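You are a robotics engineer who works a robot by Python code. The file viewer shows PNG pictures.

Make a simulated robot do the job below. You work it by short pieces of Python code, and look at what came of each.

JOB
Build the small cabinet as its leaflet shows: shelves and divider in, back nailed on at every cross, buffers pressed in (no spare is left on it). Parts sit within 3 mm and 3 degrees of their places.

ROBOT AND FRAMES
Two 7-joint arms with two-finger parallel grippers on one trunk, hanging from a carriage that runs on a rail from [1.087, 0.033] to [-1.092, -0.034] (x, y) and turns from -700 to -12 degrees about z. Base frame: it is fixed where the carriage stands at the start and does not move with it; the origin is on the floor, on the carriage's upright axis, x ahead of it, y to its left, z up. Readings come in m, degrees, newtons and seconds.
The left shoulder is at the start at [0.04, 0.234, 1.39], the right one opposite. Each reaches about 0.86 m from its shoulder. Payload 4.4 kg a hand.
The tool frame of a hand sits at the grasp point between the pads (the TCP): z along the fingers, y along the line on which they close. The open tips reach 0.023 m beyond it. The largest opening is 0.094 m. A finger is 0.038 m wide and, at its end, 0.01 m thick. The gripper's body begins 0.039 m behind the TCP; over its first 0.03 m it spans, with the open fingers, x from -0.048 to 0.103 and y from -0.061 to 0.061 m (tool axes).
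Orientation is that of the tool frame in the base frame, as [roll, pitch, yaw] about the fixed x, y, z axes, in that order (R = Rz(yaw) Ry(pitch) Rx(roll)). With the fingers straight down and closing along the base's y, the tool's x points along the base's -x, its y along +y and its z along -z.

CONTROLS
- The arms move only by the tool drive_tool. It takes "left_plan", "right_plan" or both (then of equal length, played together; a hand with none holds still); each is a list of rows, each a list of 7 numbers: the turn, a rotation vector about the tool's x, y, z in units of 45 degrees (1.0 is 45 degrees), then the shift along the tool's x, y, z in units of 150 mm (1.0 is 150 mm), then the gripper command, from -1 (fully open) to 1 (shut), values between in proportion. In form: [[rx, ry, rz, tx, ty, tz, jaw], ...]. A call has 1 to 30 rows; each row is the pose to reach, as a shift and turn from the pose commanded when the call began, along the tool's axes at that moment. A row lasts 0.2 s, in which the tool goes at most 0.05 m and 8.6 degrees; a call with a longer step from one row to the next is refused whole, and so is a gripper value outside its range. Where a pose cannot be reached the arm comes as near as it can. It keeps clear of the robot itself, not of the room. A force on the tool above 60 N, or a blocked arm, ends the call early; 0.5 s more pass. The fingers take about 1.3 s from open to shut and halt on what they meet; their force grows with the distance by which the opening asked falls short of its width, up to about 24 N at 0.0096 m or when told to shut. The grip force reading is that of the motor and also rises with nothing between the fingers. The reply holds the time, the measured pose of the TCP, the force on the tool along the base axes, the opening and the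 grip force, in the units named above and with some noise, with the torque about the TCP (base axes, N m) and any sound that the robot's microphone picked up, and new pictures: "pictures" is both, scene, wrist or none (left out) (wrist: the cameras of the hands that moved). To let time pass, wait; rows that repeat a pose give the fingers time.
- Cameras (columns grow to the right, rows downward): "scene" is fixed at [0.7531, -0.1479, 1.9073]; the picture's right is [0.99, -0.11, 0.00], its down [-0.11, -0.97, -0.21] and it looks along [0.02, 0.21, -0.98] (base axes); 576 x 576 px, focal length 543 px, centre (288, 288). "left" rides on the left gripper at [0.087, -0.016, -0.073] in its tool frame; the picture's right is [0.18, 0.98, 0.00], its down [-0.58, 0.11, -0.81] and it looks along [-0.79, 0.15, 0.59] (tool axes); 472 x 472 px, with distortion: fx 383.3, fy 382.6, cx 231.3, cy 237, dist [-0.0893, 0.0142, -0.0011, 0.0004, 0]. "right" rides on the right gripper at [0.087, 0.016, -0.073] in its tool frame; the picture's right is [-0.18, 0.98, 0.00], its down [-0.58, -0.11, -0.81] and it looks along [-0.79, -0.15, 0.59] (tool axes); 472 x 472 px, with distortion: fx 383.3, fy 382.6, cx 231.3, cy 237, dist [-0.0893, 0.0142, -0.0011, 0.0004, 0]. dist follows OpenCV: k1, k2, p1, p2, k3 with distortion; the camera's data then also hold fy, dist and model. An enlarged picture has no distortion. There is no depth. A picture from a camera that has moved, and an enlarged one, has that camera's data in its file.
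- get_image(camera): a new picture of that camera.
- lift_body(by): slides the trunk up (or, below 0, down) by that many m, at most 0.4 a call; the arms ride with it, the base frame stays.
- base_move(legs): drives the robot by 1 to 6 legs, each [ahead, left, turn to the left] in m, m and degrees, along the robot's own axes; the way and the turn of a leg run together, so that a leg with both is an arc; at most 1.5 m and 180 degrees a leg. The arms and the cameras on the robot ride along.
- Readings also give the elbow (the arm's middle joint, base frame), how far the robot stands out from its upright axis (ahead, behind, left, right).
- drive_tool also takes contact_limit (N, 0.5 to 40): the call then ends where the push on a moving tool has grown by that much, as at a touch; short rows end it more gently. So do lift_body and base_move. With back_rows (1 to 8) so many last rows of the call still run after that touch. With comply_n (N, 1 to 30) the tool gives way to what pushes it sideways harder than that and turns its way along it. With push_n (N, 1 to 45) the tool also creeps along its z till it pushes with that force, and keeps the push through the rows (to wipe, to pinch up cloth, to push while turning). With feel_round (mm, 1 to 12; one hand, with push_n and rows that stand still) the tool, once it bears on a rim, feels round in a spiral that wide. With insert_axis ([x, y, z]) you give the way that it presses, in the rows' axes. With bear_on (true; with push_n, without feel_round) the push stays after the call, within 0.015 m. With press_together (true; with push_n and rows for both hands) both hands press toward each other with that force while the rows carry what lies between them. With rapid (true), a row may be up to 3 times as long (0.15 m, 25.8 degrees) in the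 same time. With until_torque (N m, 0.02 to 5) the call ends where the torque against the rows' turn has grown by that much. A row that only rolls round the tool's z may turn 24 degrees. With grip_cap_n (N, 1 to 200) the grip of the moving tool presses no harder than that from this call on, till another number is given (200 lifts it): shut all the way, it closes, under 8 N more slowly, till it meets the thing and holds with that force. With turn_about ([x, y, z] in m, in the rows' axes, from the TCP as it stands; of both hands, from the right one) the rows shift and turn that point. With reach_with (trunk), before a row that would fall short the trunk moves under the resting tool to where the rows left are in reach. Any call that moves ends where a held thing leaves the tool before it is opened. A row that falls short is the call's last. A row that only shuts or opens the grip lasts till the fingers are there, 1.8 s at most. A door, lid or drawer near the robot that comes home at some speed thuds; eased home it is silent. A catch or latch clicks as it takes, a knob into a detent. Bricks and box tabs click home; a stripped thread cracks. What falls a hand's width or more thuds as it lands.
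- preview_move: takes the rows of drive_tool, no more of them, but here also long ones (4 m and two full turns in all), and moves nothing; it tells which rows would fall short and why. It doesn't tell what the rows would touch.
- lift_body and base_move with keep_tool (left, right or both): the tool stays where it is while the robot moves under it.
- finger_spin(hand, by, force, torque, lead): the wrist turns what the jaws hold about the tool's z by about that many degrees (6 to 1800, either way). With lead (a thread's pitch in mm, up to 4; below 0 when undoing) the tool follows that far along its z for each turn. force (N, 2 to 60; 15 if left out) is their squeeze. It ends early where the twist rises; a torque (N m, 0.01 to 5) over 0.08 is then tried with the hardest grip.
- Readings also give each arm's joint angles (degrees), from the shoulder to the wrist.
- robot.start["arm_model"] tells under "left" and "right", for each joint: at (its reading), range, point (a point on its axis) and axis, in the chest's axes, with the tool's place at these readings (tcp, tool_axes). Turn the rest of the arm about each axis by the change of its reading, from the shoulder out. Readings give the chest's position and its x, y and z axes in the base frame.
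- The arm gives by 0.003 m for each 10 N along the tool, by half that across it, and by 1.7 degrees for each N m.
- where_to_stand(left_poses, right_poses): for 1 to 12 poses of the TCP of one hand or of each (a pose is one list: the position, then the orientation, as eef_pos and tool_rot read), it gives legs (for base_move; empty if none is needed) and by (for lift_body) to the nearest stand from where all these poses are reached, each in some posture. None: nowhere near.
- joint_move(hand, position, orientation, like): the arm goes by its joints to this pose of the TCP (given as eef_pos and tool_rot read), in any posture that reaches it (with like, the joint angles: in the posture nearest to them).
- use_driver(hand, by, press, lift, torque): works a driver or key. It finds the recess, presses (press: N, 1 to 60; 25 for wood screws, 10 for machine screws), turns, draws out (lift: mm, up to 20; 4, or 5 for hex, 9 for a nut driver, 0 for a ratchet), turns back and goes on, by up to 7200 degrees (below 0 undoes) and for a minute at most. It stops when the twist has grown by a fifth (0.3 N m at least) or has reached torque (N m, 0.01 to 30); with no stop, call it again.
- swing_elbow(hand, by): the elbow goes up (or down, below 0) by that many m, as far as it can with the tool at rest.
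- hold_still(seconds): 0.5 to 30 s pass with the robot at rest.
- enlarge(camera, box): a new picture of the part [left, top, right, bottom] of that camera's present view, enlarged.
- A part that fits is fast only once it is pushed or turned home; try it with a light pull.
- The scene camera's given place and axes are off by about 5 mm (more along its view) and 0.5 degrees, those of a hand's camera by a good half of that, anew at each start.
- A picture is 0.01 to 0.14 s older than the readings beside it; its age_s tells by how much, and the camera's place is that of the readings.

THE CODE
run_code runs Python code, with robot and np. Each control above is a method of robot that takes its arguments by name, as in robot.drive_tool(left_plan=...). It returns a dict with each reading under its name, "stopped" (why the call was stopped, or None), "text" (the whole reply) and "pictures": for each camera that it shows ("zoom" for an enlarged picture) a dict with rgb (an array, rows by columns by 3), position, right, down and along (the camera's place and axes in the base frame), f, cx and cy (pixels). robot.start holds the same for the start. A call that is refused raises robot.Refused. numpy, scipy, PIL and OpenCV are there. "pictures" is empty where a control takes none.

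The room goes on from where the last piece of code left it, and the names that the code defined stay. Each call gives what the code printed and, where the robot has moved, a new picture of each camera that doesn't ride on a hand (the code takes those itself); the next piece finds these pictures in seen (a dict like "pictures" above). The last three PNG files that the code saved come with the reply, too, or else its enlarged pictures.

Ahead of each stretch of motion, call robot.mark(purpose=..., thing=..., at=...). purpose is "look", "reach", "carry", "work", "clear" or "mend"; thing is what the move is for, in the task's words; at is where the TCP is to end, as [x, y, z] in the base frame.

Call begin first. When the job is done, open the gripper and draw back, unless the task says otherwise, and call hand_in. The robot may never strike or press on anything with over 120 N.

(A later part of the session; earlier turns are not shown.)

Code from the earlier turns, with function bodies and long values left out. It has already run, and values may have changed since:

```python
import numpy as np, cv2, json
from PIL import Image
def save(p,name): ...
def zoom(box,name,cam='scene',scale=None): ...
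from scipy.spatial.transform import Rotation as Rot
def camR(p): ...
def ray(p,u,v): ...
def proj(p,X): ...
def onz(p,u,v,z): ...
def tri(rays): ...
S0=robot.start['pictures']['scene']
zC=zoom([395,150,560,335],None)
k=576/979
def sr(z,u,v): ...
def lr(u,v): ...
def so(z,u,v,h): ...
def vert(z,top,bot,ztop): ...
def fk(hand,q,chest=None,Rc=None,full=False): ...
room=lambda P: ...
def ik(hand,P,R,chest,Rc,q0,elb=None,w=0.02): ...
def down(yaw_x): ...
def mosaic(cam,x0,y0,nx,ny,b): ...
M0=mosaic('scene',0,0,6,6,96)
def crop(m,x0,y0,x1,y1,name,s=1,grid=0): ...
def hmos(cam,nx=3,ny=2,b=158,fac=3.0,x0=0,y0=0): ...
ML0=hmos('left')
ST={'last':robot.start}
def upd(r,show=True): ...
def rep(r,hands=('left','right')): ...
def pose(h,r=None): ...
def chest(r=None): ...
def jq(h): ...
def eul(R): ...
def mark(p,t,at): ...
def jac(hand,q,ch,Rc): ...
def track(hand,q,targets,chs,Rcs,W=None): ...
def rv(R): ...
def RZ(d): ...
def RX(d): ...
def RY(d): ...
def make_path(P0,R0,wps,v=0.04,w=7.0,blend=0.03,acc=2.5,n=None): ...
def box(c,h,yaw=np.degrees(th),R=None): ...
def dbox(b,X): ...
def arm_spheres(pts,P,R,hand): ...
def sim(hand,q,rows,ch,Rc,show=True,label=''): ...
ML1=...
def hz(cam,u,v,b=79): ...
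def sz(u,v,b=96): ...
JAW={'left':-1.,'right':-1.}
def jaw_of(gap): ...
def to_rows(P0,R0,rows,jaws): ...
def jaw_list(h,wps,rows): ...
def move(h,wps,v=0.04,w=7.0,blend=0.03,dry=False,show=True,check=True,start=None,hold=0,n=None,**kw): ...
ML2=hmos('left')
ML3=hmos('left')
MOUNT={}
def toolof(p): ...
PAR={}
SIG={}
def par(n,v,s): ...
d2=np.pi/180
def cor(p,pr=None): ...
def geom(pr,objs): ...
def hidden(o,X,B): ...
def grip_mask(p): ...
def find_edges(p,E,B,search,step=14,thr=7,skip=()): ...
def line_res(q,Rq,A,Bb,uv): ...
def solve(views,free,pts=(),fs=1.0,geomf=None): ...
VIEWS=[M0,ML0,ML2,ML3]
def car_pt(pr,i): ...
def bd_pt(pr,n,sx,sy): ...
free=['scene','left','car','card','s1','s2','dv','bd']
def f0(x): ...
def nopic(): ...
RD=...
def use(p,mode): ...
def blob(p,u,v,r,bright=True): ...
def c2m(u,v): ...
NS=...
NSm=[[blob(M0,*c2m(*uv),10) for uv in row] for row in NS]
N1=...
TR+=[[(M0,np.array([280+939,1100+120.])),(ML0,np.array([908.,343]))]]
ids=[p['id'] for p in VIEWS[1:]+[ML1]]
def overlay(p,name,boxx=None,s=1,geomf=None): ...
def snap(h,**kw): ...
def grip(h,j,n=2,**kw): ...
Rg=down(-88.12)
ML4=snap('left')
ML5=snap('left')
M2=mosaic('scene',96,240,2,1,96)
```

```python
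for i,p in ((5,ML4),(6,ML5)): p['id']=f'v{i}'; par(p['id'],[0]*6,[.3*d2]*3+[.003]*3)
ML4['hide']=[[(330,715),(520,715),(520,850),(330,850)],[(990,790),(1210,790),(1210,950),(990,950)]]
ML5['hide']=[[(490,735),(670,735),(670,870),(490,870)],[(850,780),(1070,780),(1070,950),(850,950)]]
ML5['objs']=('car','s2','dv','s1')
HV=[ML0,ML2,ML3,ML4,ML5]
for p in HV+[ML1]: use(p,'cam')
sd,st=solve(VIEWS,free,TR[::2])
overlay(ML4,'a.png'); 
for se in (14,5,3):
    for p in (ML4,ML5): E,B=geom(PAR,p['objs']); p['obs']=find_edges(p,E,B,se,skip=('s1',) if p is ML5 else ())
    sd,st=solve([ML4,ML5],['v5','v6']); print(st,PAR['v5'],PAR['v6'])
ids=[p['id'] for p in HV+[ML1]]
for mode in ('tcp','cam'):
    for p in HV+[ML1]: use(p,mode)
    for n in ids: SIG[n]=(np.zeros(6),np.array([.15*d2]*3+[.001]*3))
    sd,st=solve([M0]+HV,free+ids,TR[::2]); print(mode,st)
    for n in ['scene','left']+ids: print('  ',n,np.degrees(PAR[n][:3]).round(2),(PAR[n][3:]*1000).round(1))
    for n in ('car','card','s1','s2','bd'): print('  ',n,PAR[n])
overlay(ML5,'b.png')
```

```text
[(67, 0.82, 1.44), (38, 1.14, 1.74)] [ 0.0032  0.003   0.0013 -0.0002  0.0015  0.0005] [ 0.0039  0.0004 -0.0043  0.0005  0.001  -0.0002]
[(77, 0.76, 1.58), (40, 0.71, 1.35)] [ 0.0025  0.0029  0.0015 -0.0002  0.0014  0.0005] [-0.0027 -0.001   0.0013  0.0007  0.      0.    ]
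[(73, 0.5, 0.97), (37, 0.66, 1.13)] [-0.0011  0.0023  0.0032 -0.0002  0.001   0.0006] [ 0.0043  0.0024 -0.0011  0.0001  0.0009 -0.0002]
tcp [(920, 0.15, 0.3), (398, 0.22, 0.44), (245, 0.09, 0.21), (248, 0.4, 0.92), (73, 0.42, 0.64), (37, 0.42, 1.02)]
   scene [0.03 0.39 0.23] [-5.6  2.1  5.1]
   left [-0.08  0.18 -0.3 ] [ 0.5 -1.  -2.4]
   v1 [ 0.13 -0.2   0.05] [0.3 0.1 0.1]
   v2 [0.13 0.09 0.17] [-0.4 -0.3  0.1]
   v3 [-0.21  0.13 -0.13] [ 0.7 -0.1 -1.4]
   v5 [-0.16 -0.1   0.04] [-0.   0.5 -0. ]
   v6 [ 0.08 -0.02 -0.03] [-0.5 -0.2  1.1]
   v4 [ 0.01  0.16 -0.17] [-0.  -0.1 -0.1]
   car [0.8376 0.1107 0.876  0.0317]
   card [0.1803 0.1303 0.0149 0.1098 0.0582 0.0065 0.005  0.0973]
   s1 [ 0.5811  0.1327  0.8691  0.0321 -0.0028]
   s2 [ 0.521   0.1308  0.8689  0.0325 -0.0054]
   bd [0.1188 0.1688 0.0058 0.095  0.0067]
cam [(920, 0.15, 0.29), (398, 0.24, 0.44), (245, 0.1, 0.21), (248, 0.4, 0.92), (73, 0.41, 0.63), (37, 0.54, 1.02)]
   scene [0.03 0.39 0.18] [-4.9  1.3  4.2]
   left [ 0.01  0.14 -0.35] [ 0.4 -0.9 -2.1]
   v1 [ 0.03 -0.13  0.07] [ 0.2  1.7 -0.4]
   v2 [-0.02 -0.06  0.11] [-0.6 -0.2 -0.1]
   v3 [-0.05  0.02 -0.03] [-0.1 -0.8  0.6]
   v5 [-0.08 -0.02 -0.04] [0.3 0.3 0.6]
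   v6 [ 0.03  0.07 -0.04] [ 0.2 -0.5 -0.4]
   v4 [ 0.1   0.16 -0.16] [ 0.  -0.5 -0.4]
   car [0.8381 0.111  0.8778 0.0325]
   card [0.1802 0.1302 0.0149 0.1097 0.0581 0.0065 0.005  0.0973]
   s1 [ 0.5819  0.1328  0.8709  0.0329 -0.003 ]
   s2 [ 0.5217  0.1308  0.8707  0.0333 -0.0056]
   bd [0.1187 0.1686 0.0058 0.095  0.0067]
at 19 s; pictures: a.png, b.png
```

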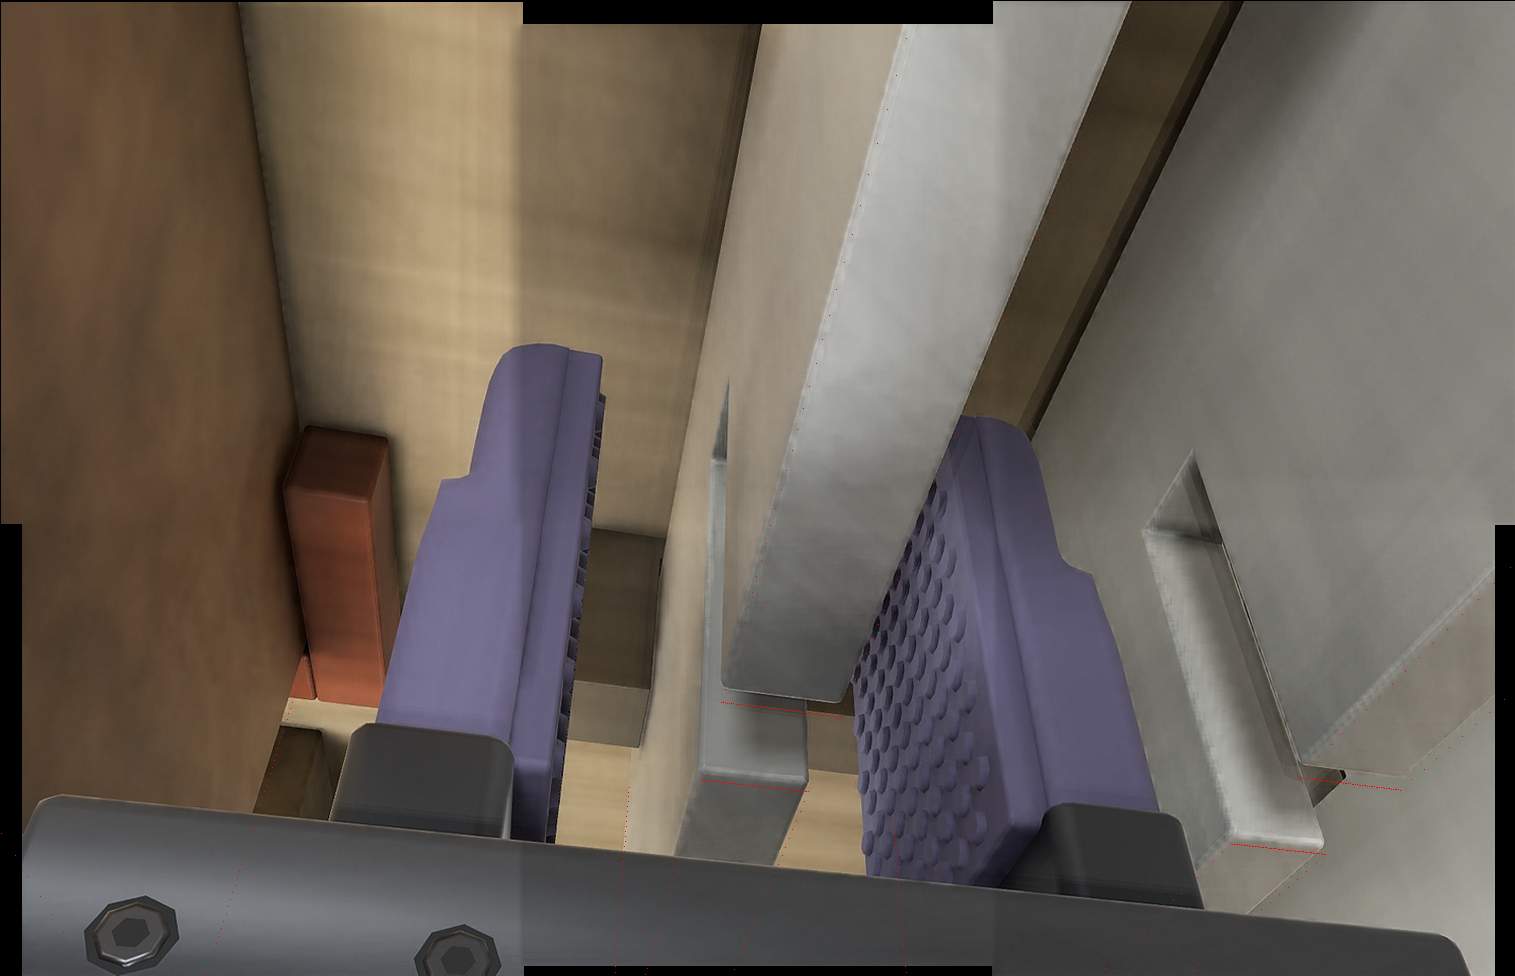

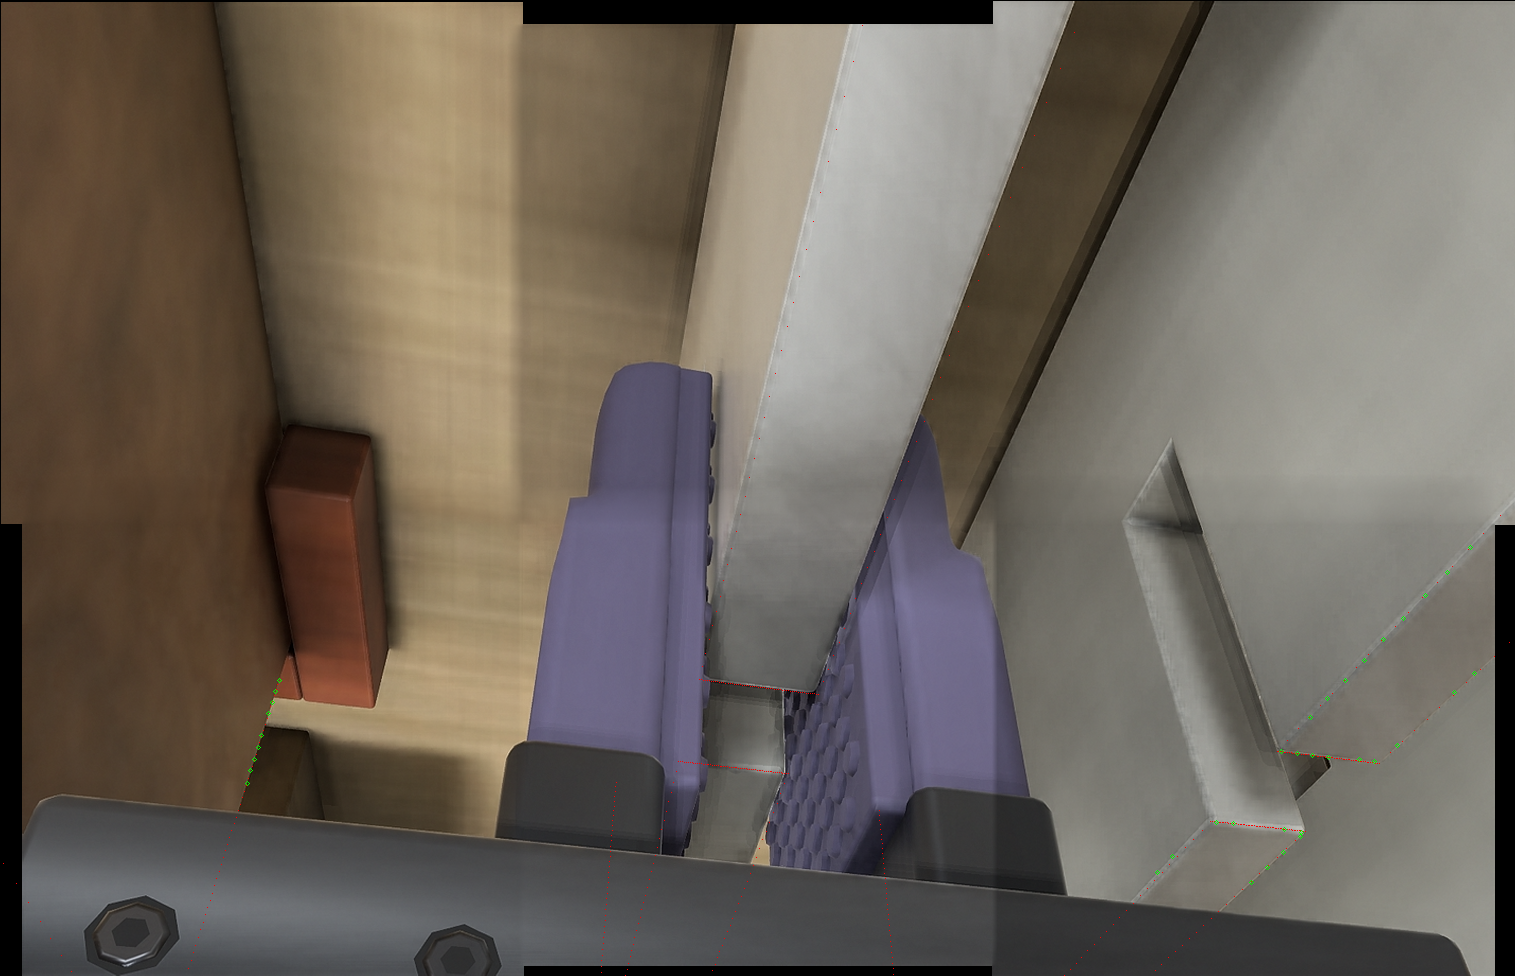

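```python
for h,sg in (('left',1),('right',-1)):
    al=np.array([-0.792,sg*0.1465,0.5925]); al/=np.linalg.norm(al); ri=np.array([sg*0.1465,0.792,0]); ri/=np.linalg.norm(ri)
    MOUNT[h]=(np.array([0.0873,-sg*0.0162,-0.0732]),np.array([ri,np.cross(al,ri),al]).T)
def avgp(ps,ws=None):
    ws=np.ones(len(ps)) if ws is None else np.array(ws,float)
    return np.average([p[0] for p in ps],0,ws),Rot.from_matrix(np.array([p[1] for p in ps])).mean(ws).as_matrix()
def given_tool(p):
    t_,Rm=MOUNT[p['cam']]; R=p['given'][1]@Rm.T; return p['given'][0]-R@t_,R
def use(p,mode='both'):
    P,R=avgp([p['tcp'],given_tool(p)]+([p['cmd']] if 'cmd' in p else [])); t_,Rm=MOUNT[p['cam']]
    p['position']=P+R@t_; p['right'],p['down'],p['along']=(R@Rm).T; p['tool']=(P,R)
for p in HV+[ML1]: use(p)
for n in ids: SIG[n]=(np.zeros(6),np.array([.12*d2]*3+[.0006]*3))
sd,st=solve([M0]+HV,free+ids,TR[::2]); print(st)
for n in ['scene','left']+ids: print('  ',n,np.degrees(PAR[n][:3]).round(2),(PAR[n][3:]*1000).round(1))
for n in ('car','card','s1','s2','dv','bd'): print('  ',n,PAR[n],sd[n])
def vis_tool(p):
    """tool pose as the picture itself tells it"""
    q=cor(p); t_,Rm=MOUNT[p['cam']]; c=PAR[p['cam']]; Rc=Rm@Rot.from_rotvec(c[:3]).as_matrix(); tc=t_+Rm@c[3:]
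    R=camR(q)@Rc.T; return q['position']-R@tc,R
CMD={'left':vis_tool(ML5),'right':pose('right')}; NK={'left':2,'right':1}; LOG=[]
print(CMD['left'][0],eul(CMD['left'][1]))
def dpose(a,b): return ((a[0]-b[0])*1000).round(1),np.degrees(rv(a[1]@b[1].T)).round(2)
def meas(h):
    p=robot.get_image(camera=h)['pictures'][h]; p['cam']=h; p['given']=(p['position'],camR(p))
    return pose(h),given_tool(p),fk(h,jq(h),*chest())
def fuse(h,gain=None,show=True):
    a,b,c=meas(h); m=avgp([a,b]); LOG.append((h,CMD[h],a,b,c))
    if show: print('  vs cmd: tcp',*dpose(a,CMD[h]),'cam',*dpose(b,CMD[h]),'fk',*dpose(c,CMD[h]))
    NK[h]=min(NK[h]+1,5); g=1/NK[h] if gain is None else gain
    if g>0: CMD[h]=avgp([CMD[h],m],[1-g+1e-9,g])
def move(h,wps,v=0.04,w=7.0,blend=0.03,dry=False,show=True,check=True,hold=0,n=None,gain=None,**kw):
    P0,R0=CMD[h]; rows=make_path(P0,R0,wps,v,w,blend,n=n); jaws=jaw_list(h,wps,rows)
    rows+= [rows[-1]]*hold; jaws+=[jaws[-1]]*hold
    if check or dry: sim(h,jq(h),rows,*chest(),label='sim')
    if dry: return
    nc=int(np.ceil(len(rows)/30)); m=int(np.ceil(len(rows)/nc))
    for i in range(0,len(rows),m):
        r=robot.drive_tool(**{h+'_plan':to_rows(P0,R0,rows[i:i+m],jaws[i:i+m])},**kw); upd(r,False)
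        P0,R0=rows[min(i+m,len(rows))-1][:2]; JAW[h]=jaws[min(i+m,len(rows))-1]; CMD[h]=(P0,R0)
        if r['stopped']: break
    if show: rep(r,[h])
    if r['stopped']: NK[h]=0; fuse(h,None,show)
    else: fuse(h,gain,show)
    return r
def snap(h,sig=(.15,.001),**kw):
    p=hmos(h,**kw); p['tcp']=pose(h); p['given']=(p['position'].copy(),camR(p)); p['cmd']=CMD[h]; use(p)
    ST['nv']=ST.get('nv',10)+1; p['id']=f"v{ST['nv']}"; par(p['id'],[0]*6,[sig[0]*d2]*3+[sig[1]]*3); return p
def bpose(n):
    x,y,z,yw,ln=PAR[n][:5]; pt=PAR[n][5] if len(PAR[n])>5 else 0
    return np.array([x,y,z]),Rot.from_euler('xyz',[pt,ln,yw]).as_matrix()
def carpose(u=0,v=0,z=0):
    x,y,zz,yw=PAR['car']; R=Rot.from_euler('z',yw).as_matrix(); return np.array([x,y,zz])+R@[u,v,z],R
def rel(A,B): return A[1].T@(B[0]-A[0]),A[1].T@B[1]
def comp(A,B): return A[0]+A[1]@B[0],A[1]@B[1]
def inv(A): return -A[1].T@A[0],A[1].T
Pb,Rb=bpose('s1'); G=rel(CMD['left'],(Pb,Rb)); print('shelf in tool',G[0],eul(G[1]))
g=PAR['card'][4]
tgt=comp(carpose(g,0,0.0973+0.006),inv(G)); print(tgt[0],eul(tgt[1]))
mark('carry','shelf',tgt[0]-[0,0,0.1033])
P,R=CMD['left']
move('left',[(P+[0,0,0.14],R),(tgt[0]+[0,0,0.03],tgt[1]),tgt],v=0.035,blend=0.025)
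ML6=snap('left'); save(ML6,'a.png')
M3=mosaic('scene',288,192,1,2,96); save(M3,'b.png')
```

```text
[(920, 0.15, 0.29), (398, 0.23, 0.44), (245, 0.1, 0.21), (248, 0.4, 0.92), (73, 0.42, 0.64), (37, 0.49, 1.02)]
   scene [0.03 0.39 0.19] [-5.5  1.5  4.7]
   left [-0.03  0.15 -0.4 ] [ 0.5 -1.  -2.4]
   v1 [ 0.06 -0.16  0.05] [ 0.1  0.7 -0.2]
   v2 [0.05 0.02 0.13] [-0.3 -0.3  0.1]
   v3 [-0.12  0.08 -0.09] [ 0.3 -0.4 -0.4]
   v5 [-0.11 -0.05 -0.  ] [0.1 0.5 0.2]
   v6 [ 0.04  0.02 -0.04] [-0.2 -0.3  0.3]
   v4 [ 0.07  0.11 -0.12] [ 0.  -0.2 -0.2]
   car [0.8376 0.1109 0.8775 0.0323] [0.0006 0.0006 0.0029 0.002 ]
   card [0.1802 0.1301 0.0148 0.1097 0.0581 0.0065 0.005  0.0972] [0.0003 0.0002 0.     0.0002 0.0001 0.     0.     0.0002]
   s1 [ 0.5814  0.1327  0.8706  0.0327 -0.0028] [0.0005 0.0005 0.0029 0.002  0.0012]
   s2 [ 0.5213  0.1308  0.8704  0.0331 -0.0056] [0.0005 0.0005 0.0029 0.002  0.002 ]
   dv [ 0.4613  0.1289  0.8708  0.0324 -0.0022] [0.0006 0.0006 0.0029 0.0021 0.0036]
   bd [0.1187 0.1686 0.0058 0.095  0.0067] [0.0002 0.0003 0.     0.01   0.    ]
[0.5823 0.1335 0.8676] [179.81862116860006, 0.08376218962237782, -88.0482094095993]
shelf in tool [ 0.0007  0.0009 -0.003 ] [179.9164837755851, 0.34239996596290284, -89.92222221202815]
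[0.8965 0.1135 0.9778] [179.6577137190082, 0.08398094514574798, -88.06888146632079]
sim 17 rows q [ -0.  -4. -17.  81.  -3. -82. 111.] elb [0.597 0.217 1.216] err 0.0 0.0 margin 19.0 j 2 {'carcass': (0.041, 'body')}
t=23.0 stopped=None base=[0.5189, 0.0149, -1.2] chest_z=1.5895
 left: p=[0.8975, 0.1129, 0.9778] rot=[179.9, 0.0, -88.1] F=[-0.3, 0.0, -2.4] T=[-0.03, 0.02, 0.0] gap=0.0115 grip=24.2 q=[0.0, -3.8, -16.4, 80.8, -3.6, -82.0, 110.2] elb=[0.5952, 0.2149, 1.2161]
 extra: {"left joints allow a turn about the tool's z of": [360.0, -30.0]}
  vs cmd: tcp [ 1.  -0.6  0. ] [-0.08 -0.24 -0.03] cam [0.3 1.2 0.6] [-0.05 -0.24 -0.05] fk [ 1.3  0.  -0.2] [-0.12 -0.21 -0.02]
at 23 s; pictures: scene, a.png, b.png
```

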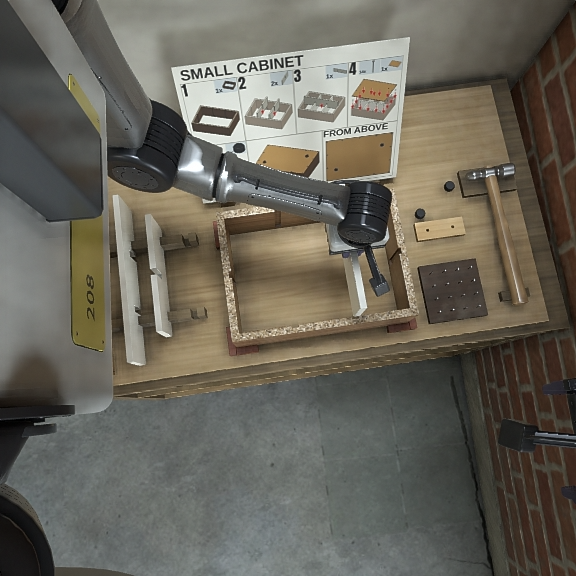

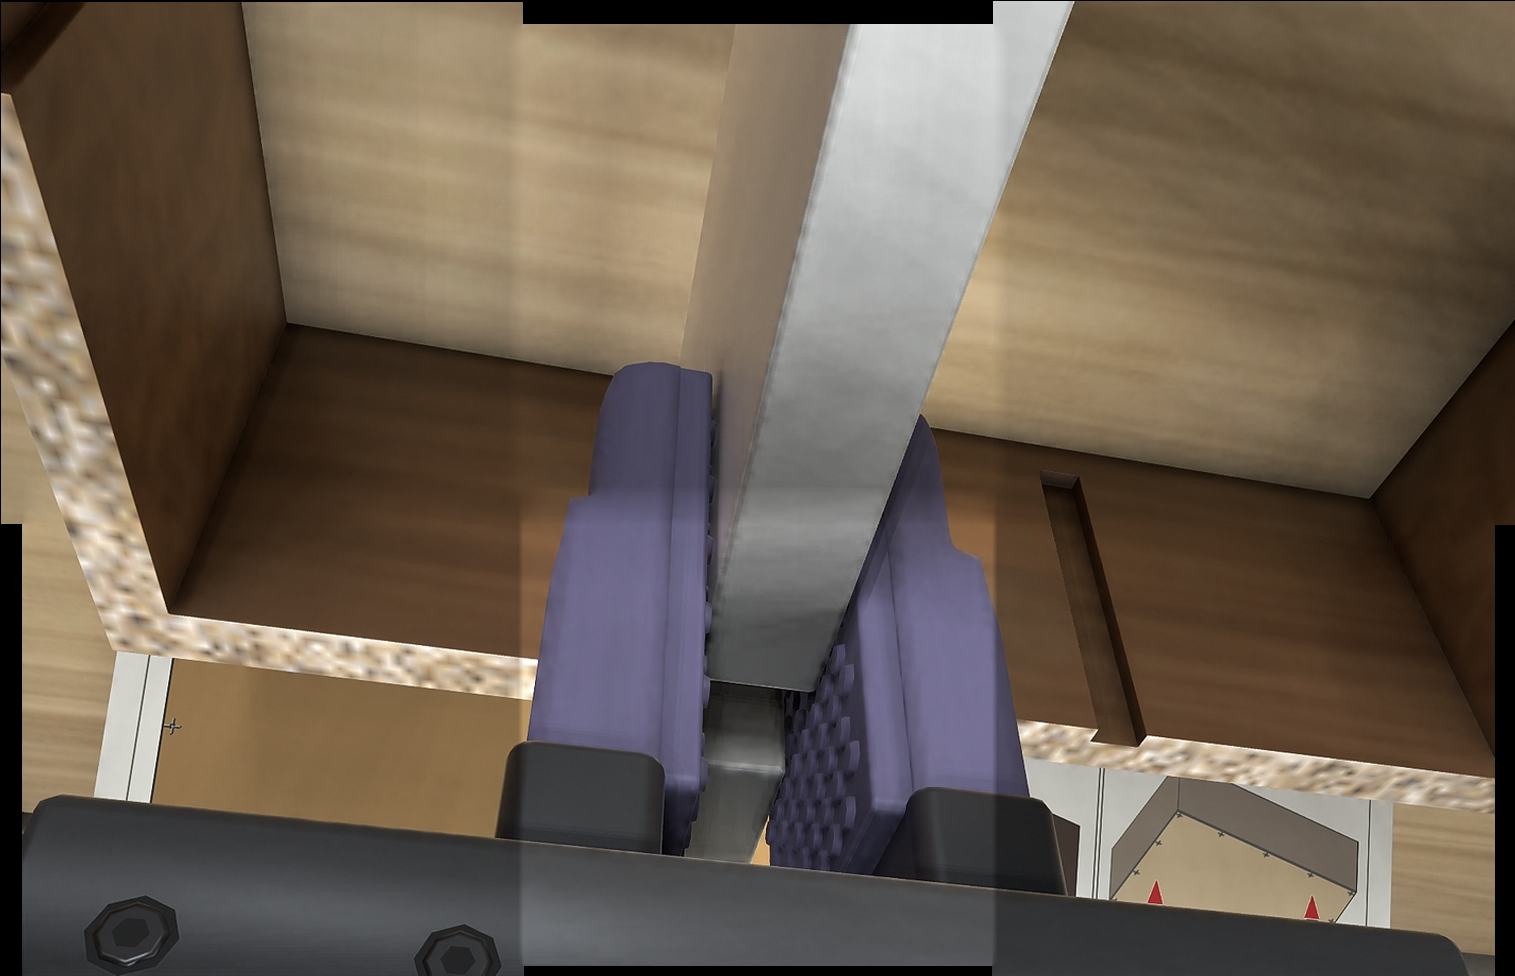

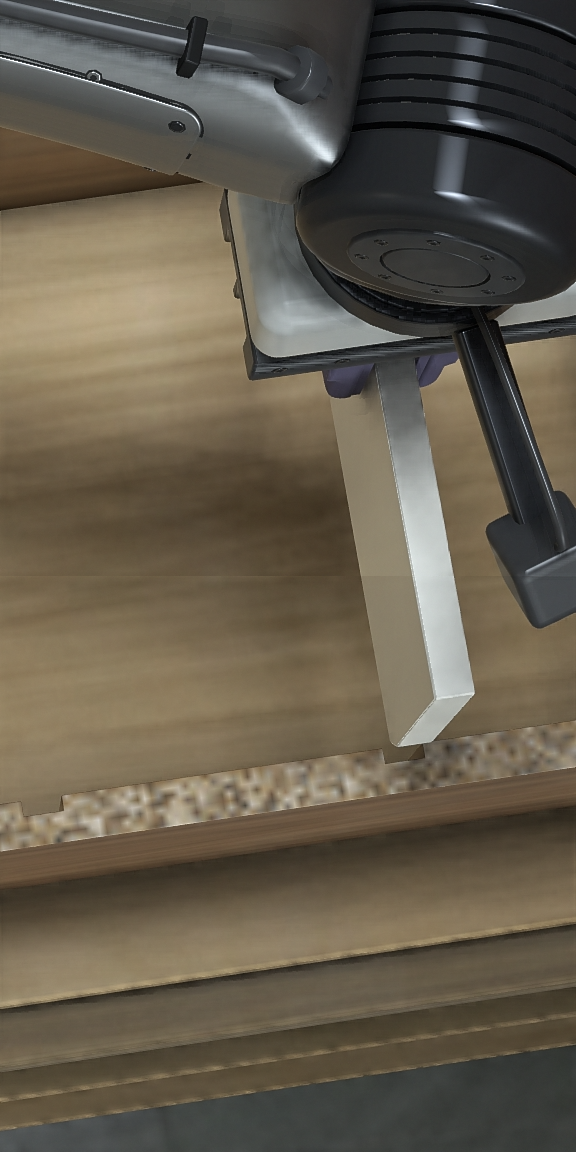

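```python
geom0=geom
def geom(pr,objs):
    E,B=geom0(pr,objs)
    for n in objs:
        if n[0]!='h': continue
        x,y,z,yw,ln,pt=pr[n]; ls,ld,t_,_,sw=pr['bd']; H=pr['bh'][0]; l=ld if n[1]=='d' else ls
        R=Rot.from_euler('xyz',[pt,ln,yw]).as_matrix(); O=np.array([x,y,z])
        def e(m,A,Bb): E[n+m]=(O+R@np.array(A),O+R@np.array(Bb))
        for s in (-1,1):
            e(f'end{s}',(-t_,s*l,0),(t_,s*l,0))
            if n[1]!='d': e(f'slot{s}',(-t_,s*sw,0),(t_,s*sw,0))
            for s2 in (-1,1):
                e(f'top{s}{s2}',(s*t_,s2*sw,0),(s*t_,s2*l,0)); e(f'v{s}{s2}',(s*t_,s2*l,0),(s*t_,s2*l,-H+0.006))
                if n[1]=='d':
                    e(f'bot{s}{s2}',(s*t_,s2*0.068,-H),(s*t_,s2*(l-0.006),-H)); e(f'boc{s}{s2}',(s*t_,0,-H),(s*t_,s2*0.048,-H))
                else: e(f'bot{s}{s2}',(s*t_,0,-H),(s*t_,s2*(l-0.006),-H))
        B.append((O+R@[0,0,-H/2],R,np.array([t_,l,H/2])))
    return E,B
par('bh',[0.097],[0.003])
def setb(n,T,sig=(.002,.002,.002,.01,.01,.01)):
    pt,ln,yw=Rot.from_matrix(T[1]).as_euler('xyz'); par(n,np.r_[T[0],yw,ln,pt],sig)
def fit(views,free,ses=(10,5,3),skip=(),**kw):
    for se in ses:
        for p in views: E,B=geom(PAR,p['objs']); p['obs']=find_edges(p,E,B,se,skip=skip+tuple(p.get('skip',())),thr=p.get('thr',6))
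        sd,st=solve(views,free,**kw)
    return sd,st
setb('hs',comp(CMD['left'],G))
ML6['objs']=M3['objs']=('car','hs'); ML6['hide']=ML5['hide']
M3['hide']=[[(0,0),(576,0),(576,640),(490,640),(450,400),(230,400),(200,210),(0,210)]]; M3['skip']=('c',); M3['thr']=3.5; ML6['thr']=3.5
sd,st=fit([ML6,M3],['hs','bh',ML6['id']]); print(st,PAR['hs'],sd['hs'],PAR['bh'],PAR[ML6['id']])
def report(n,u=0,v=0):
    T=rel(carpose(u,v),bpose(n)); l=PAR['bd'][1 if n[1]=='d' else 0]; H=PAR['bh'][0]
    print(n,'in groove frame: top',(T[0]*1000).round(1),'rot',np.round(eul(T[1]),2),'lower corners',[((T[0]+T[1]@[0,s*l,-H])*1000).round(1) for s in (-1,1)])
report('hs',g); print('vis tool vs cmd',dpose(vis_tool(ML6),CMD['left'])); print('shelf in tool',rel(vis_tool(ML6),bpose('hs'))[0],eul(rel(vis_tool(ML6),bpose('hs'))[1]))
overlay(ML6,'a.png'); overlay(M3,'b.png',(300,350,540,800),2.5)
```

```text
[(219, 0.18, 0.38), (72, 0.27, 0.49)] [ 0.8967  0.1138  0.9817  0.0369 -0.0024  0.0103] [0.0001 0.0001 0.0002 0.0013 0.0008 0.0023] [0.1002] [ 0.0015  0.001   0.0015 -0.001   0.001   0.0007]
hs in groove frame: top [  1.1   0.9 104.2] rot [ 0.59 -0.14  0.26] lower corners [array([   1.8, -116.7,    2.7]), array([  0.8, 120.6,   5.2])]
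vis tool vs cmd (array([0.9, 1.3, 0.3]), array([-0.14, -0.03, -0.02]))
shelf in tool [ 0.0012  0.0009 -0.0034] [-179.33570326570833, 0.3743490100107938, -90.21893242349614]
at 23 s; pictures: a.png, b.png
```

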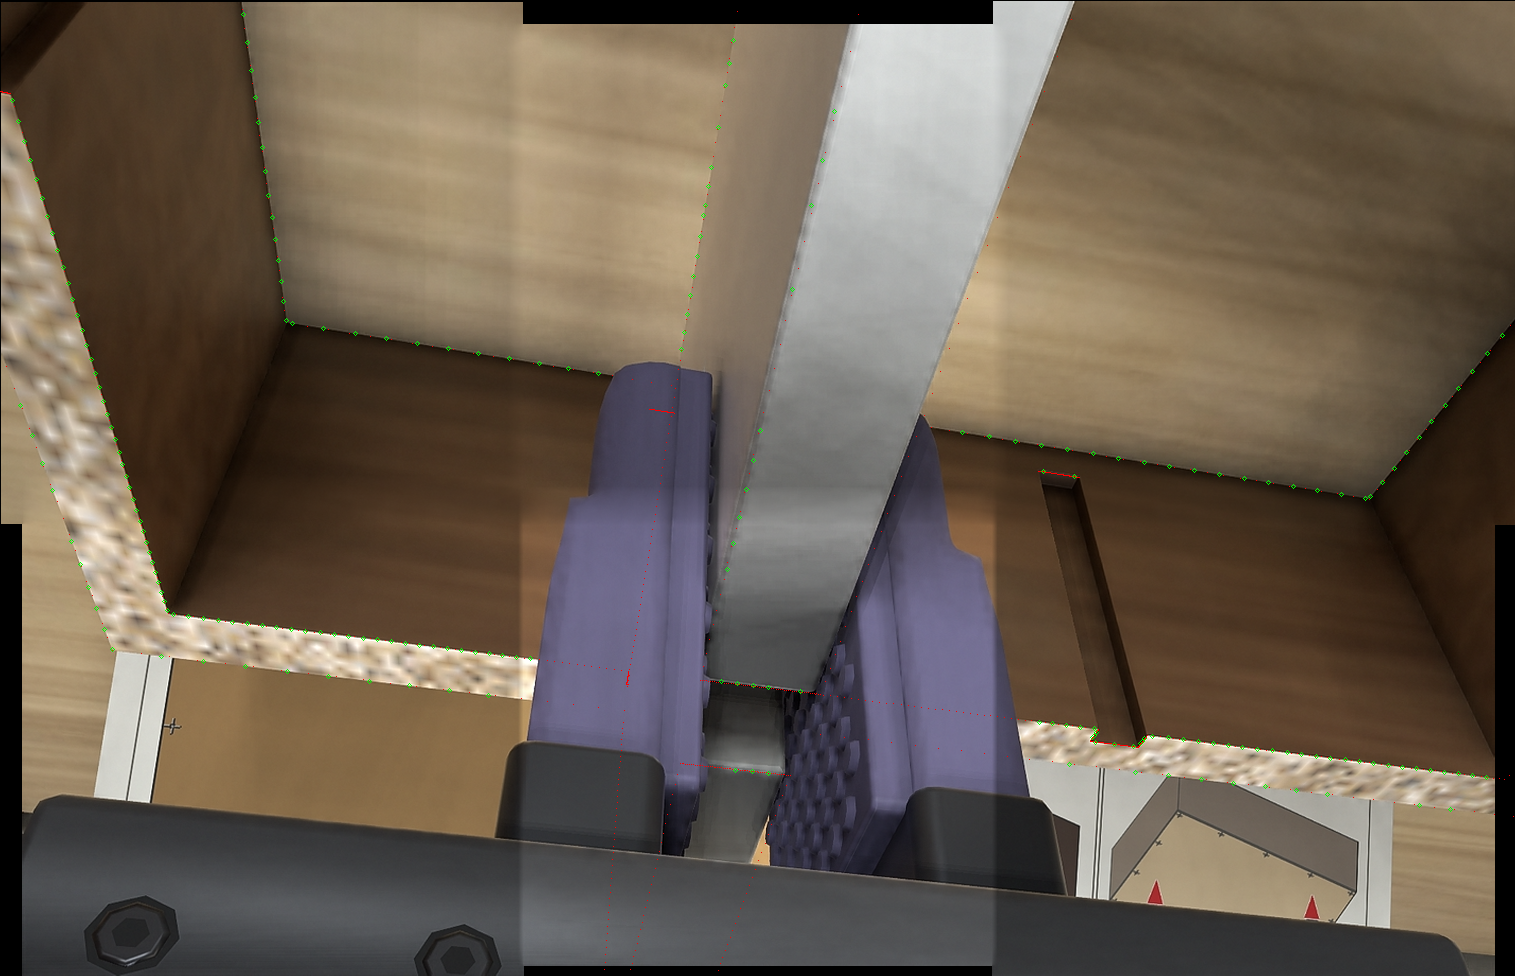

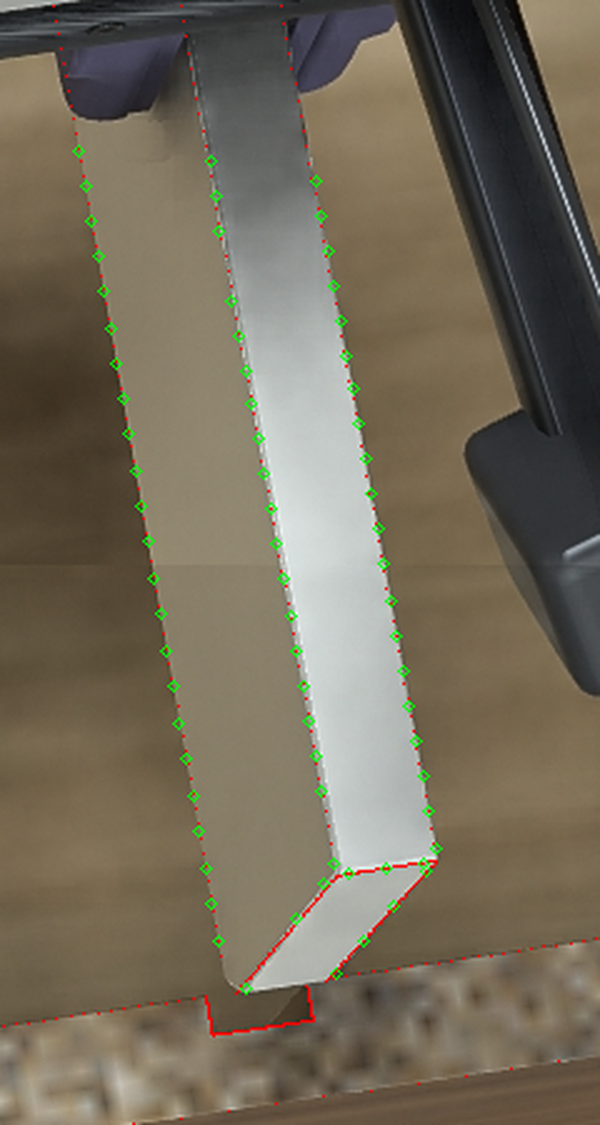

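```python
P,R=CMD['left']; R2=RZ(-0.08)@R; P2=P+np.array([-0.0012,-0.0013,0])
r=move('left',[(P2-[0,0,0.001],R2),(P2-[0,0,0.026],R2)],v=0.004,blend=0.001,check=False,contact_limit=6,gain=0)
M4=sz(360,315); save(M4,'a.png')
```

```text
t=25.5 stopped=None base=[0.5189, 0.0149, -1.2] chest_z=1.5895
 left: p=[0.8963, 0.1125, 0.9519] rot=[179.8, 0.2, -88.2] F=[-0.6, 0.1, -2.1] T=[-0.01, -0.01, 0.0] gap=0.0115 grip=23.8 q=[1.1, -4.2, -16.2, 74.6, -3.8, -77.1, 110.3] elb=[0.602, 0.213, 1.2166]
 extra: {"left joints allow a turn about the tool's z of": [360.0, -30.0]}
  vs cmd: tcp [0.8 0.2 0. ] [ 0.14 -0.06 -0.04] cam [ 0.3  1.2 -0.8] [ 0.07 -0.1   0.17] fk [ 1.2  0.1 -1. ] [-0.   -0.02 -0.06]
at 25 s; pictures: scene, a.png
```

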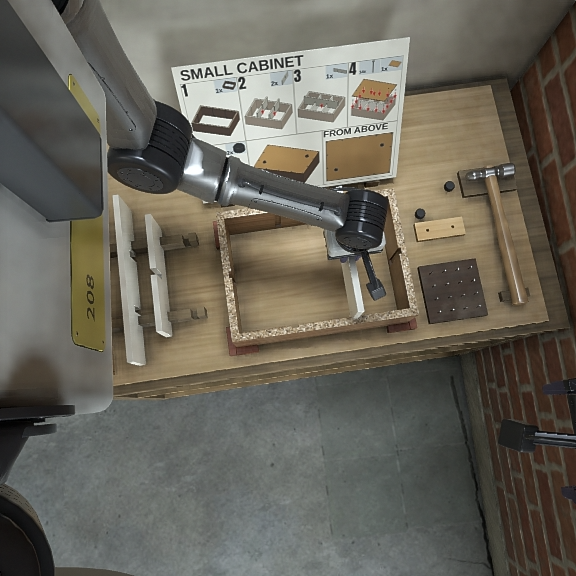

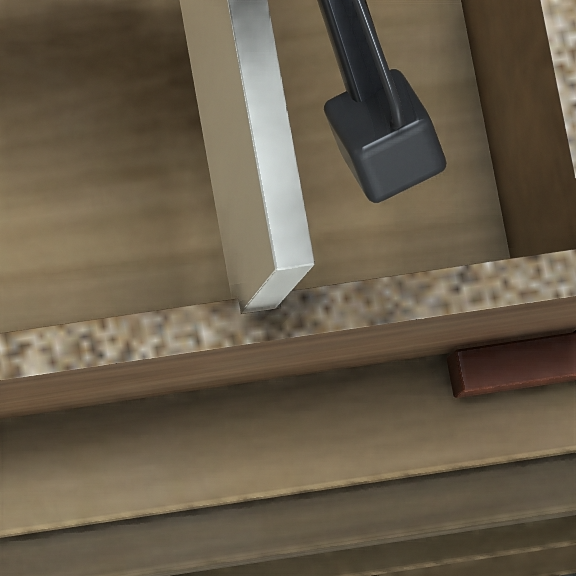

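```python
mark('work','shelf',CMD['left'][0]-[0,0,0.078])
P,R=CMD['left']; Pin=(P.copy(),R.copy())
r=move('left',[(P-[0,0,0.083],R)],v=0.008,check=False,contact_limit=12,gain=0)
ML7=snap('left'); ML7['objs']=('car','hs'); ML7['hide']=ML5['hide']; setb('hs',comp(CMD['left'],G)); overlay(ML7,'b.png',s=0.7)
M4=sz(355,305); M4['objs']=('car','hs'); overlay(M4,'a.png',s=1.5)
```

```text
t=29.9 stopped=stopped in row 13 (left hand): the force on the tool changed by as much as was asked; the commanded pose now lies on the row's line, as far along as the tool got base=[0.5189, 0.0149, -1.2] chest_z=1.5895
 left: p=[0.8957, 0.1123, 0.8733] rot=[179.8, -0.3, -88.4] F=[0.0, 1.7, -0.3] T=[0.06, -0.01, 0.01] gap=0.0115 grip=23.9 q=[7.9, -5.4, -16.0, 50.6, -3.0, -59.9, 111.2] elb=[0.6477, 0.2049, 1.2252]
 extra: {"left joints allow a turn about the tool's z of": [330.0, -40.0], 'stopped in row 13 (left hand)': "the force on the tool changed by as much as was asked; the commanded pose now lies on the row's line, as far along as the tool got"}
  vs cmd: tcp [ 0.2 -0.   4.4] [-0.36 -0.07 -0.24] cam [0.2 0.9 3.4] [-0.35  0.02  0.05] fk [0.7 0.3 3.3] [-0.33  0.02 -0.1 ]
at 30 s; pictures: scene, b.png, a.png
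```

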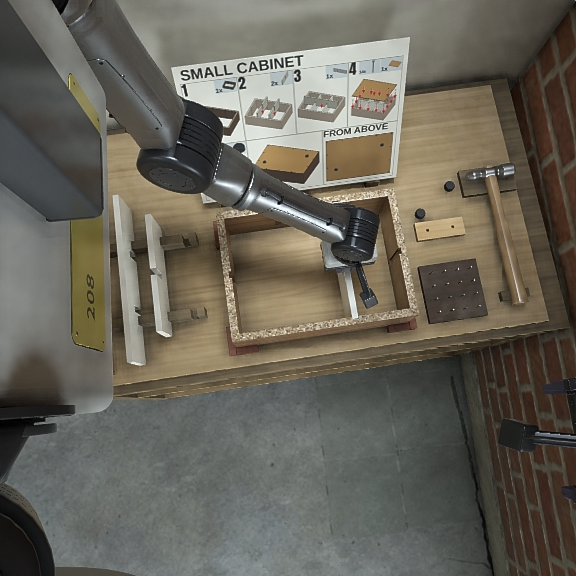

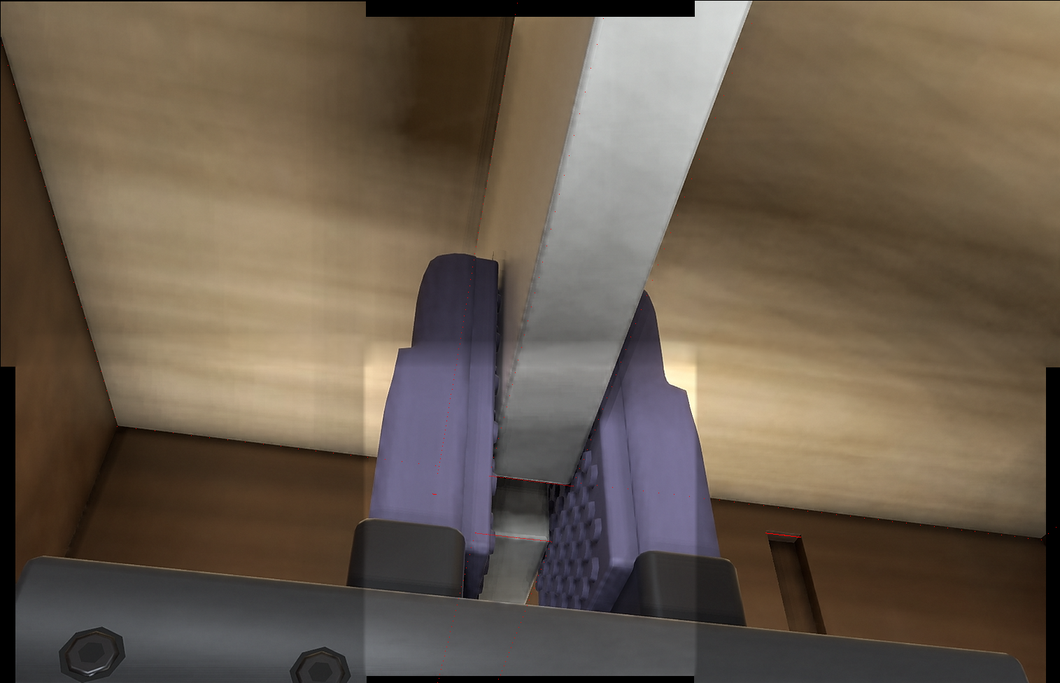

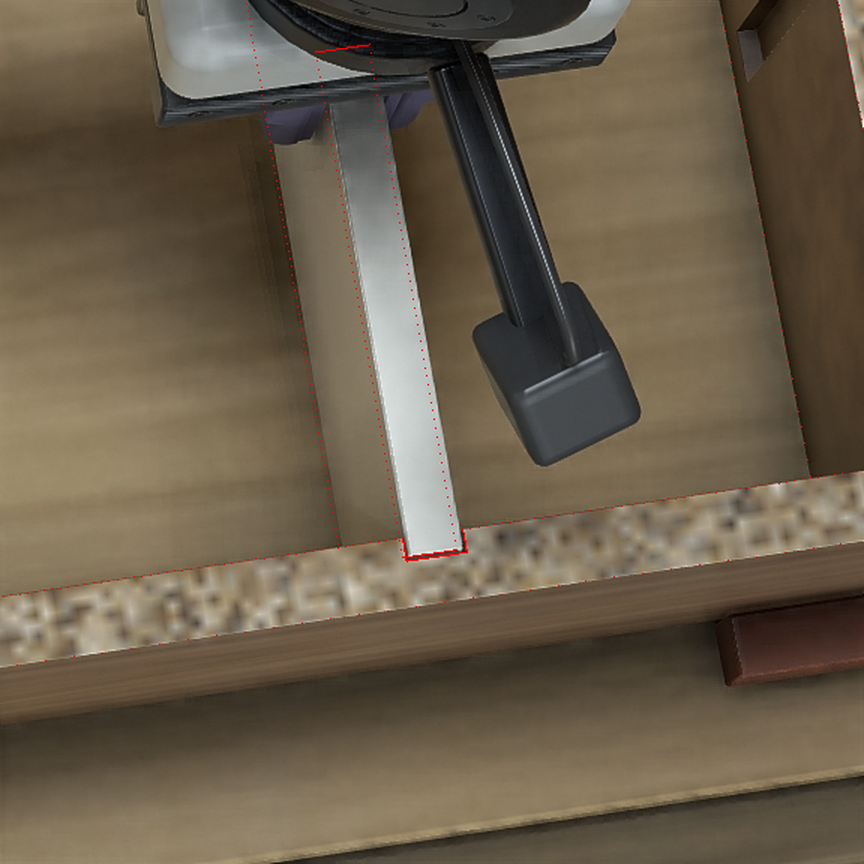

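```python
P,R=CMD['left']
mark('clear','shelf',P+[0,0,0.06])
grip('left',jaw_of(0.036),1)
Pb,Rb=bpose('s2'); Rg=down(np.degrees(PAR['s2'][3])-90)
P2=np.array([Pb[0],Pb[1],0.867])
mark('reach','second shelf',P2)
move('left',[(P+[0,0,0.075],R),(P2+[0,0,0.08],Rg),(P2+[0,0,0.03],Rg)],blend=0.03)
ML8=snap('left'); ML8['objs']=('car','s2','dv'); ML8['hide']=[[(300,700),(560,700),(560,870),(300,870)],[(960,780),(1240,780),(1240,950),(960,950)]]
sd,st=fit([ML8],[ML8['id']],ses=(16,8,3)); print(st,dpose(vis_tool(ML8),CMD['left']))
overlay(ML8,'a.png',s=0.8)
```

```text
t=30.7 stopped=None base=[0.5189, 0.0149, -1.2] chest_z=1.5895
 left: p=[0.8948, 0.11, 0.8717] rot=[179.7, 0.0, -88.4] F=[-0.6, -0.2, 0.4] T=[-0.01, -0.02, 0.03] gap=0.0361 grip=0.0 q=[8.0, -5.6, -16.2, 50.4, -3.6, -59.9, 111.7] elb=[0.646, 0.2021, 1.2254]
 extra: {'left_mean force': [-0.14, 1.08, 0.28], 'right_mean force': [0.09, 0.05, 0.05], "left joints allow a turn about the tool's z of": [330.0, -40.0]}
sim 15 rows q [-43.   2. -22.  89. -18. -49. 124.] elb [0.334 0.258 1.295] err 0.0 0.0 margin 18.0 j 2 {'carcass': (0.041, 'body')}
t=34.2 stopped=None base=[0.5189, 0.0149, -1.2] chest_z=1.5895
 left: p=[0.5222, 0.1272, 0.8955] rot=[179.8, 0.1, -88.3] F=[-0.6, 1.5, -0.3] T=[0.0, 0.04, -0.02] gap=0.0361 grip=0.0 q=[-42.5, 1.7, -22.3, 88.1, -18.4, -49.1, 123.3] elb=[0.3356, 0.2566, 1.2959]
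 extra: {"left joints allow a turn about the tool's z of": [360.0, -30.0]}
  vs cmd: tcp [ 0.9 -3.6 -1.5] [ 0.09  0.2  -0.2 ] cam [ 1.6 -2.3 -1.2] [0.23 0.15 0.02] fk [ 2.1 -2.  -1.7] [ 0.19  0.12 -0.14]
[(93, 0.9, 1.5)] (array([ 0.4, -0.8, -0.3]), array([ 0.41,  0.17, -0.04]))
at 34 s; pictures: scene, a.png
```

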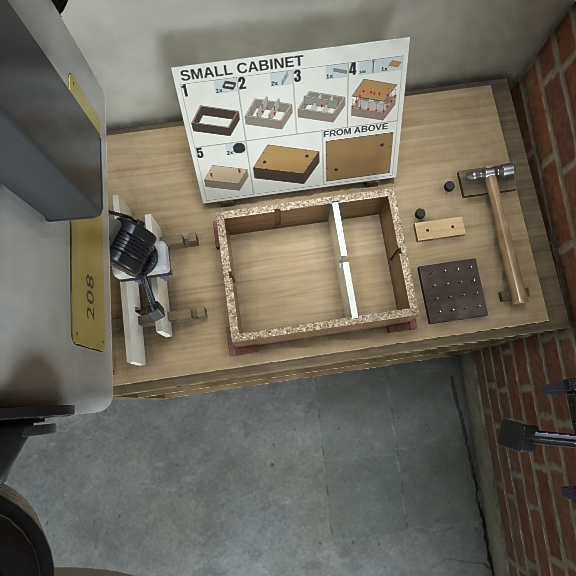

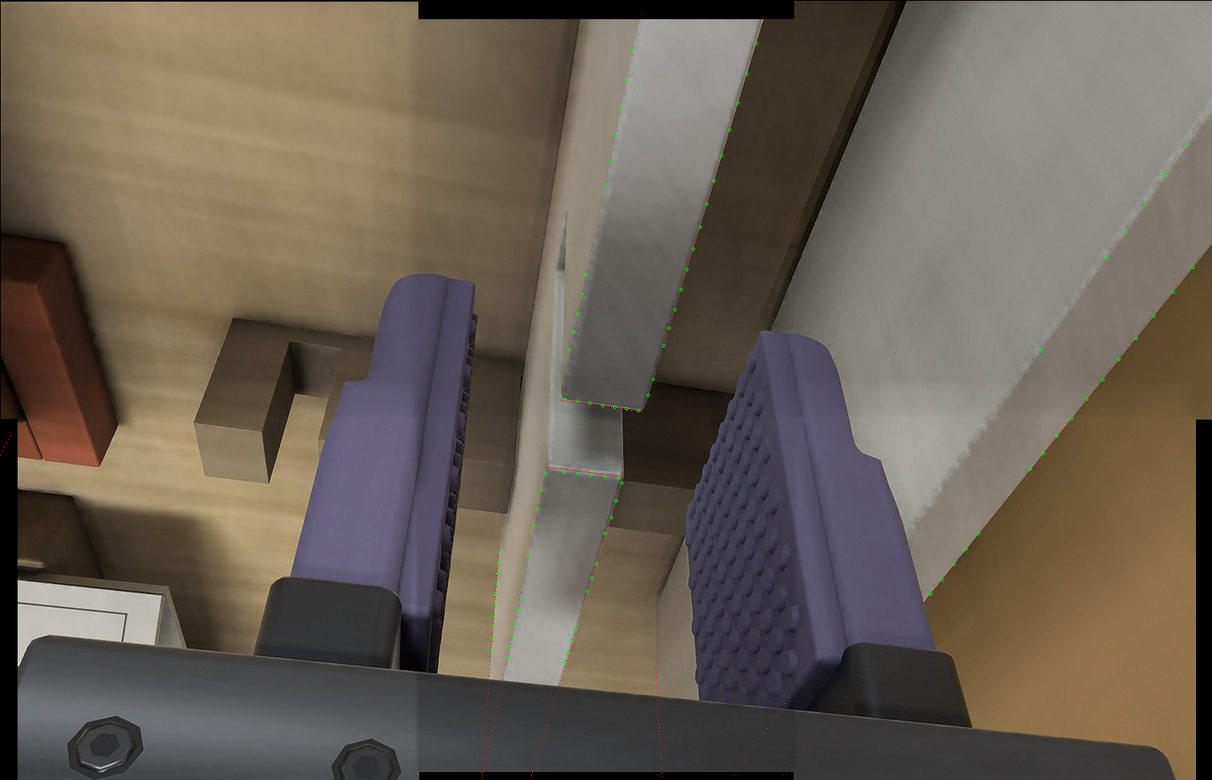

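```python
CMD['left']=avgp([vis_tool(ML8),CMD['left']],[2,1]); NK['left']=4
G2=(np.array([0,0.0009,-0.003]),G[1])
Tg=comp(bpose('s2'),inv(G2))
move('left',[(Tg[0]+[0,0,0.008],Tg[1],jaw_of(0.028)),(Tg[0],Tg[1],jaw_of(0.02))],v=0.02,blend=0.008,check=False,show=False,gain=0)
grip('left',1.0,1)
ML9=snap('left'); ML9['objs']=('car','s2','dv'); ML9['hide']=ML5['hide']
tgt=comp(carpose(-g,0,0.0973+0.006),inv(G2)); tgt=(tgt[0],tgt[1])
mark('carry','second shelf',tgt[0]-[0,0,0.105])
P,R=CMD['left']
move('left',[(P+[0,0,0.14],R),(tgt[0]+[0,0,0.03],tgt[1]),tgt],v=0.035,blend=0.025,gain=0)
ML10=snap('left'); ML10['objs']=('car','hs'); ML10['hide']=ML5['hide']; ML10['thr']=3.5
u,v=proj(cor(S0|{'cam':'scene'}),carpose(-g,-0.09)[0])[0]
M5=sz(u,v); M5['objs']=('car','hs'); M5['skip']=('c',); M5['thr']=3.5
setb('hs',comp(CMD['left'],G2))
overlay(M5,'b.png',s=1.6); overlay(ML10,'a.png',s=0.8)
```

```text
t=36.0 stopped=None base=[0.5189, 0.0149, -1.2] chest_z=1.5896
 left: p=[0.5208, 0.1307, 0.8682] rot=[-179.9, 0.2, -88.0] F=[0.5, -0.4, 0.2] T=[0.0, 0.0, -0.03] gap=0.012 grip=23.9 q=[-39.2, 1.5, -22.5, 80.8, -18.8, -44.9, 125.5] elb=[0.353, 0.2526, 1.2823]
 extra: {'left_mean force': [-0.07, 0.16, 0.16], 'right_mean force': [0.17, 0.01, -0.26], "left joints allow a turn about the tool's z of": [360.0, -30.0]}
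sim 15 rows q [-17.  -3. -19.  96.  -8. -81. 112.] elb [0.486 0.221 1.224] err 0.0 0.0 margin 14.0 j 1 {'back': (0.046, 'fore')}
t=39.4 stopped=None base=[0.5189, 0.0149, -1.2] chest_z=1.5892
 left: p=[0.7796, 0.109, 0.979] rot=[-179.9, 0.2, -88.0] F=[1.3, 0.5, -1.7] T=[-0.02, 0.02, 0.0] gap=0.012 grip=24.2 q=[-17.2, -3.5, -18.4, 95.9, -8.9, -80.5, 111.6] elb=[0.4824, 0.221, 1.2253]
 extra: {"left joints allow a turn about the tool's z of": [360.0, -20.0]}
  vs cmd: tcp [-0.8 -0.1  1.2] [ 0.13 -0.44  0.07] cam [0.4 0.8 1.5] [ 0.22 -0.44  0.23] fk [1.8 0.6 0.6] [ 0.1  -0.54  0.15]
at 39 s; pictures: scene, b.png, a.png
```

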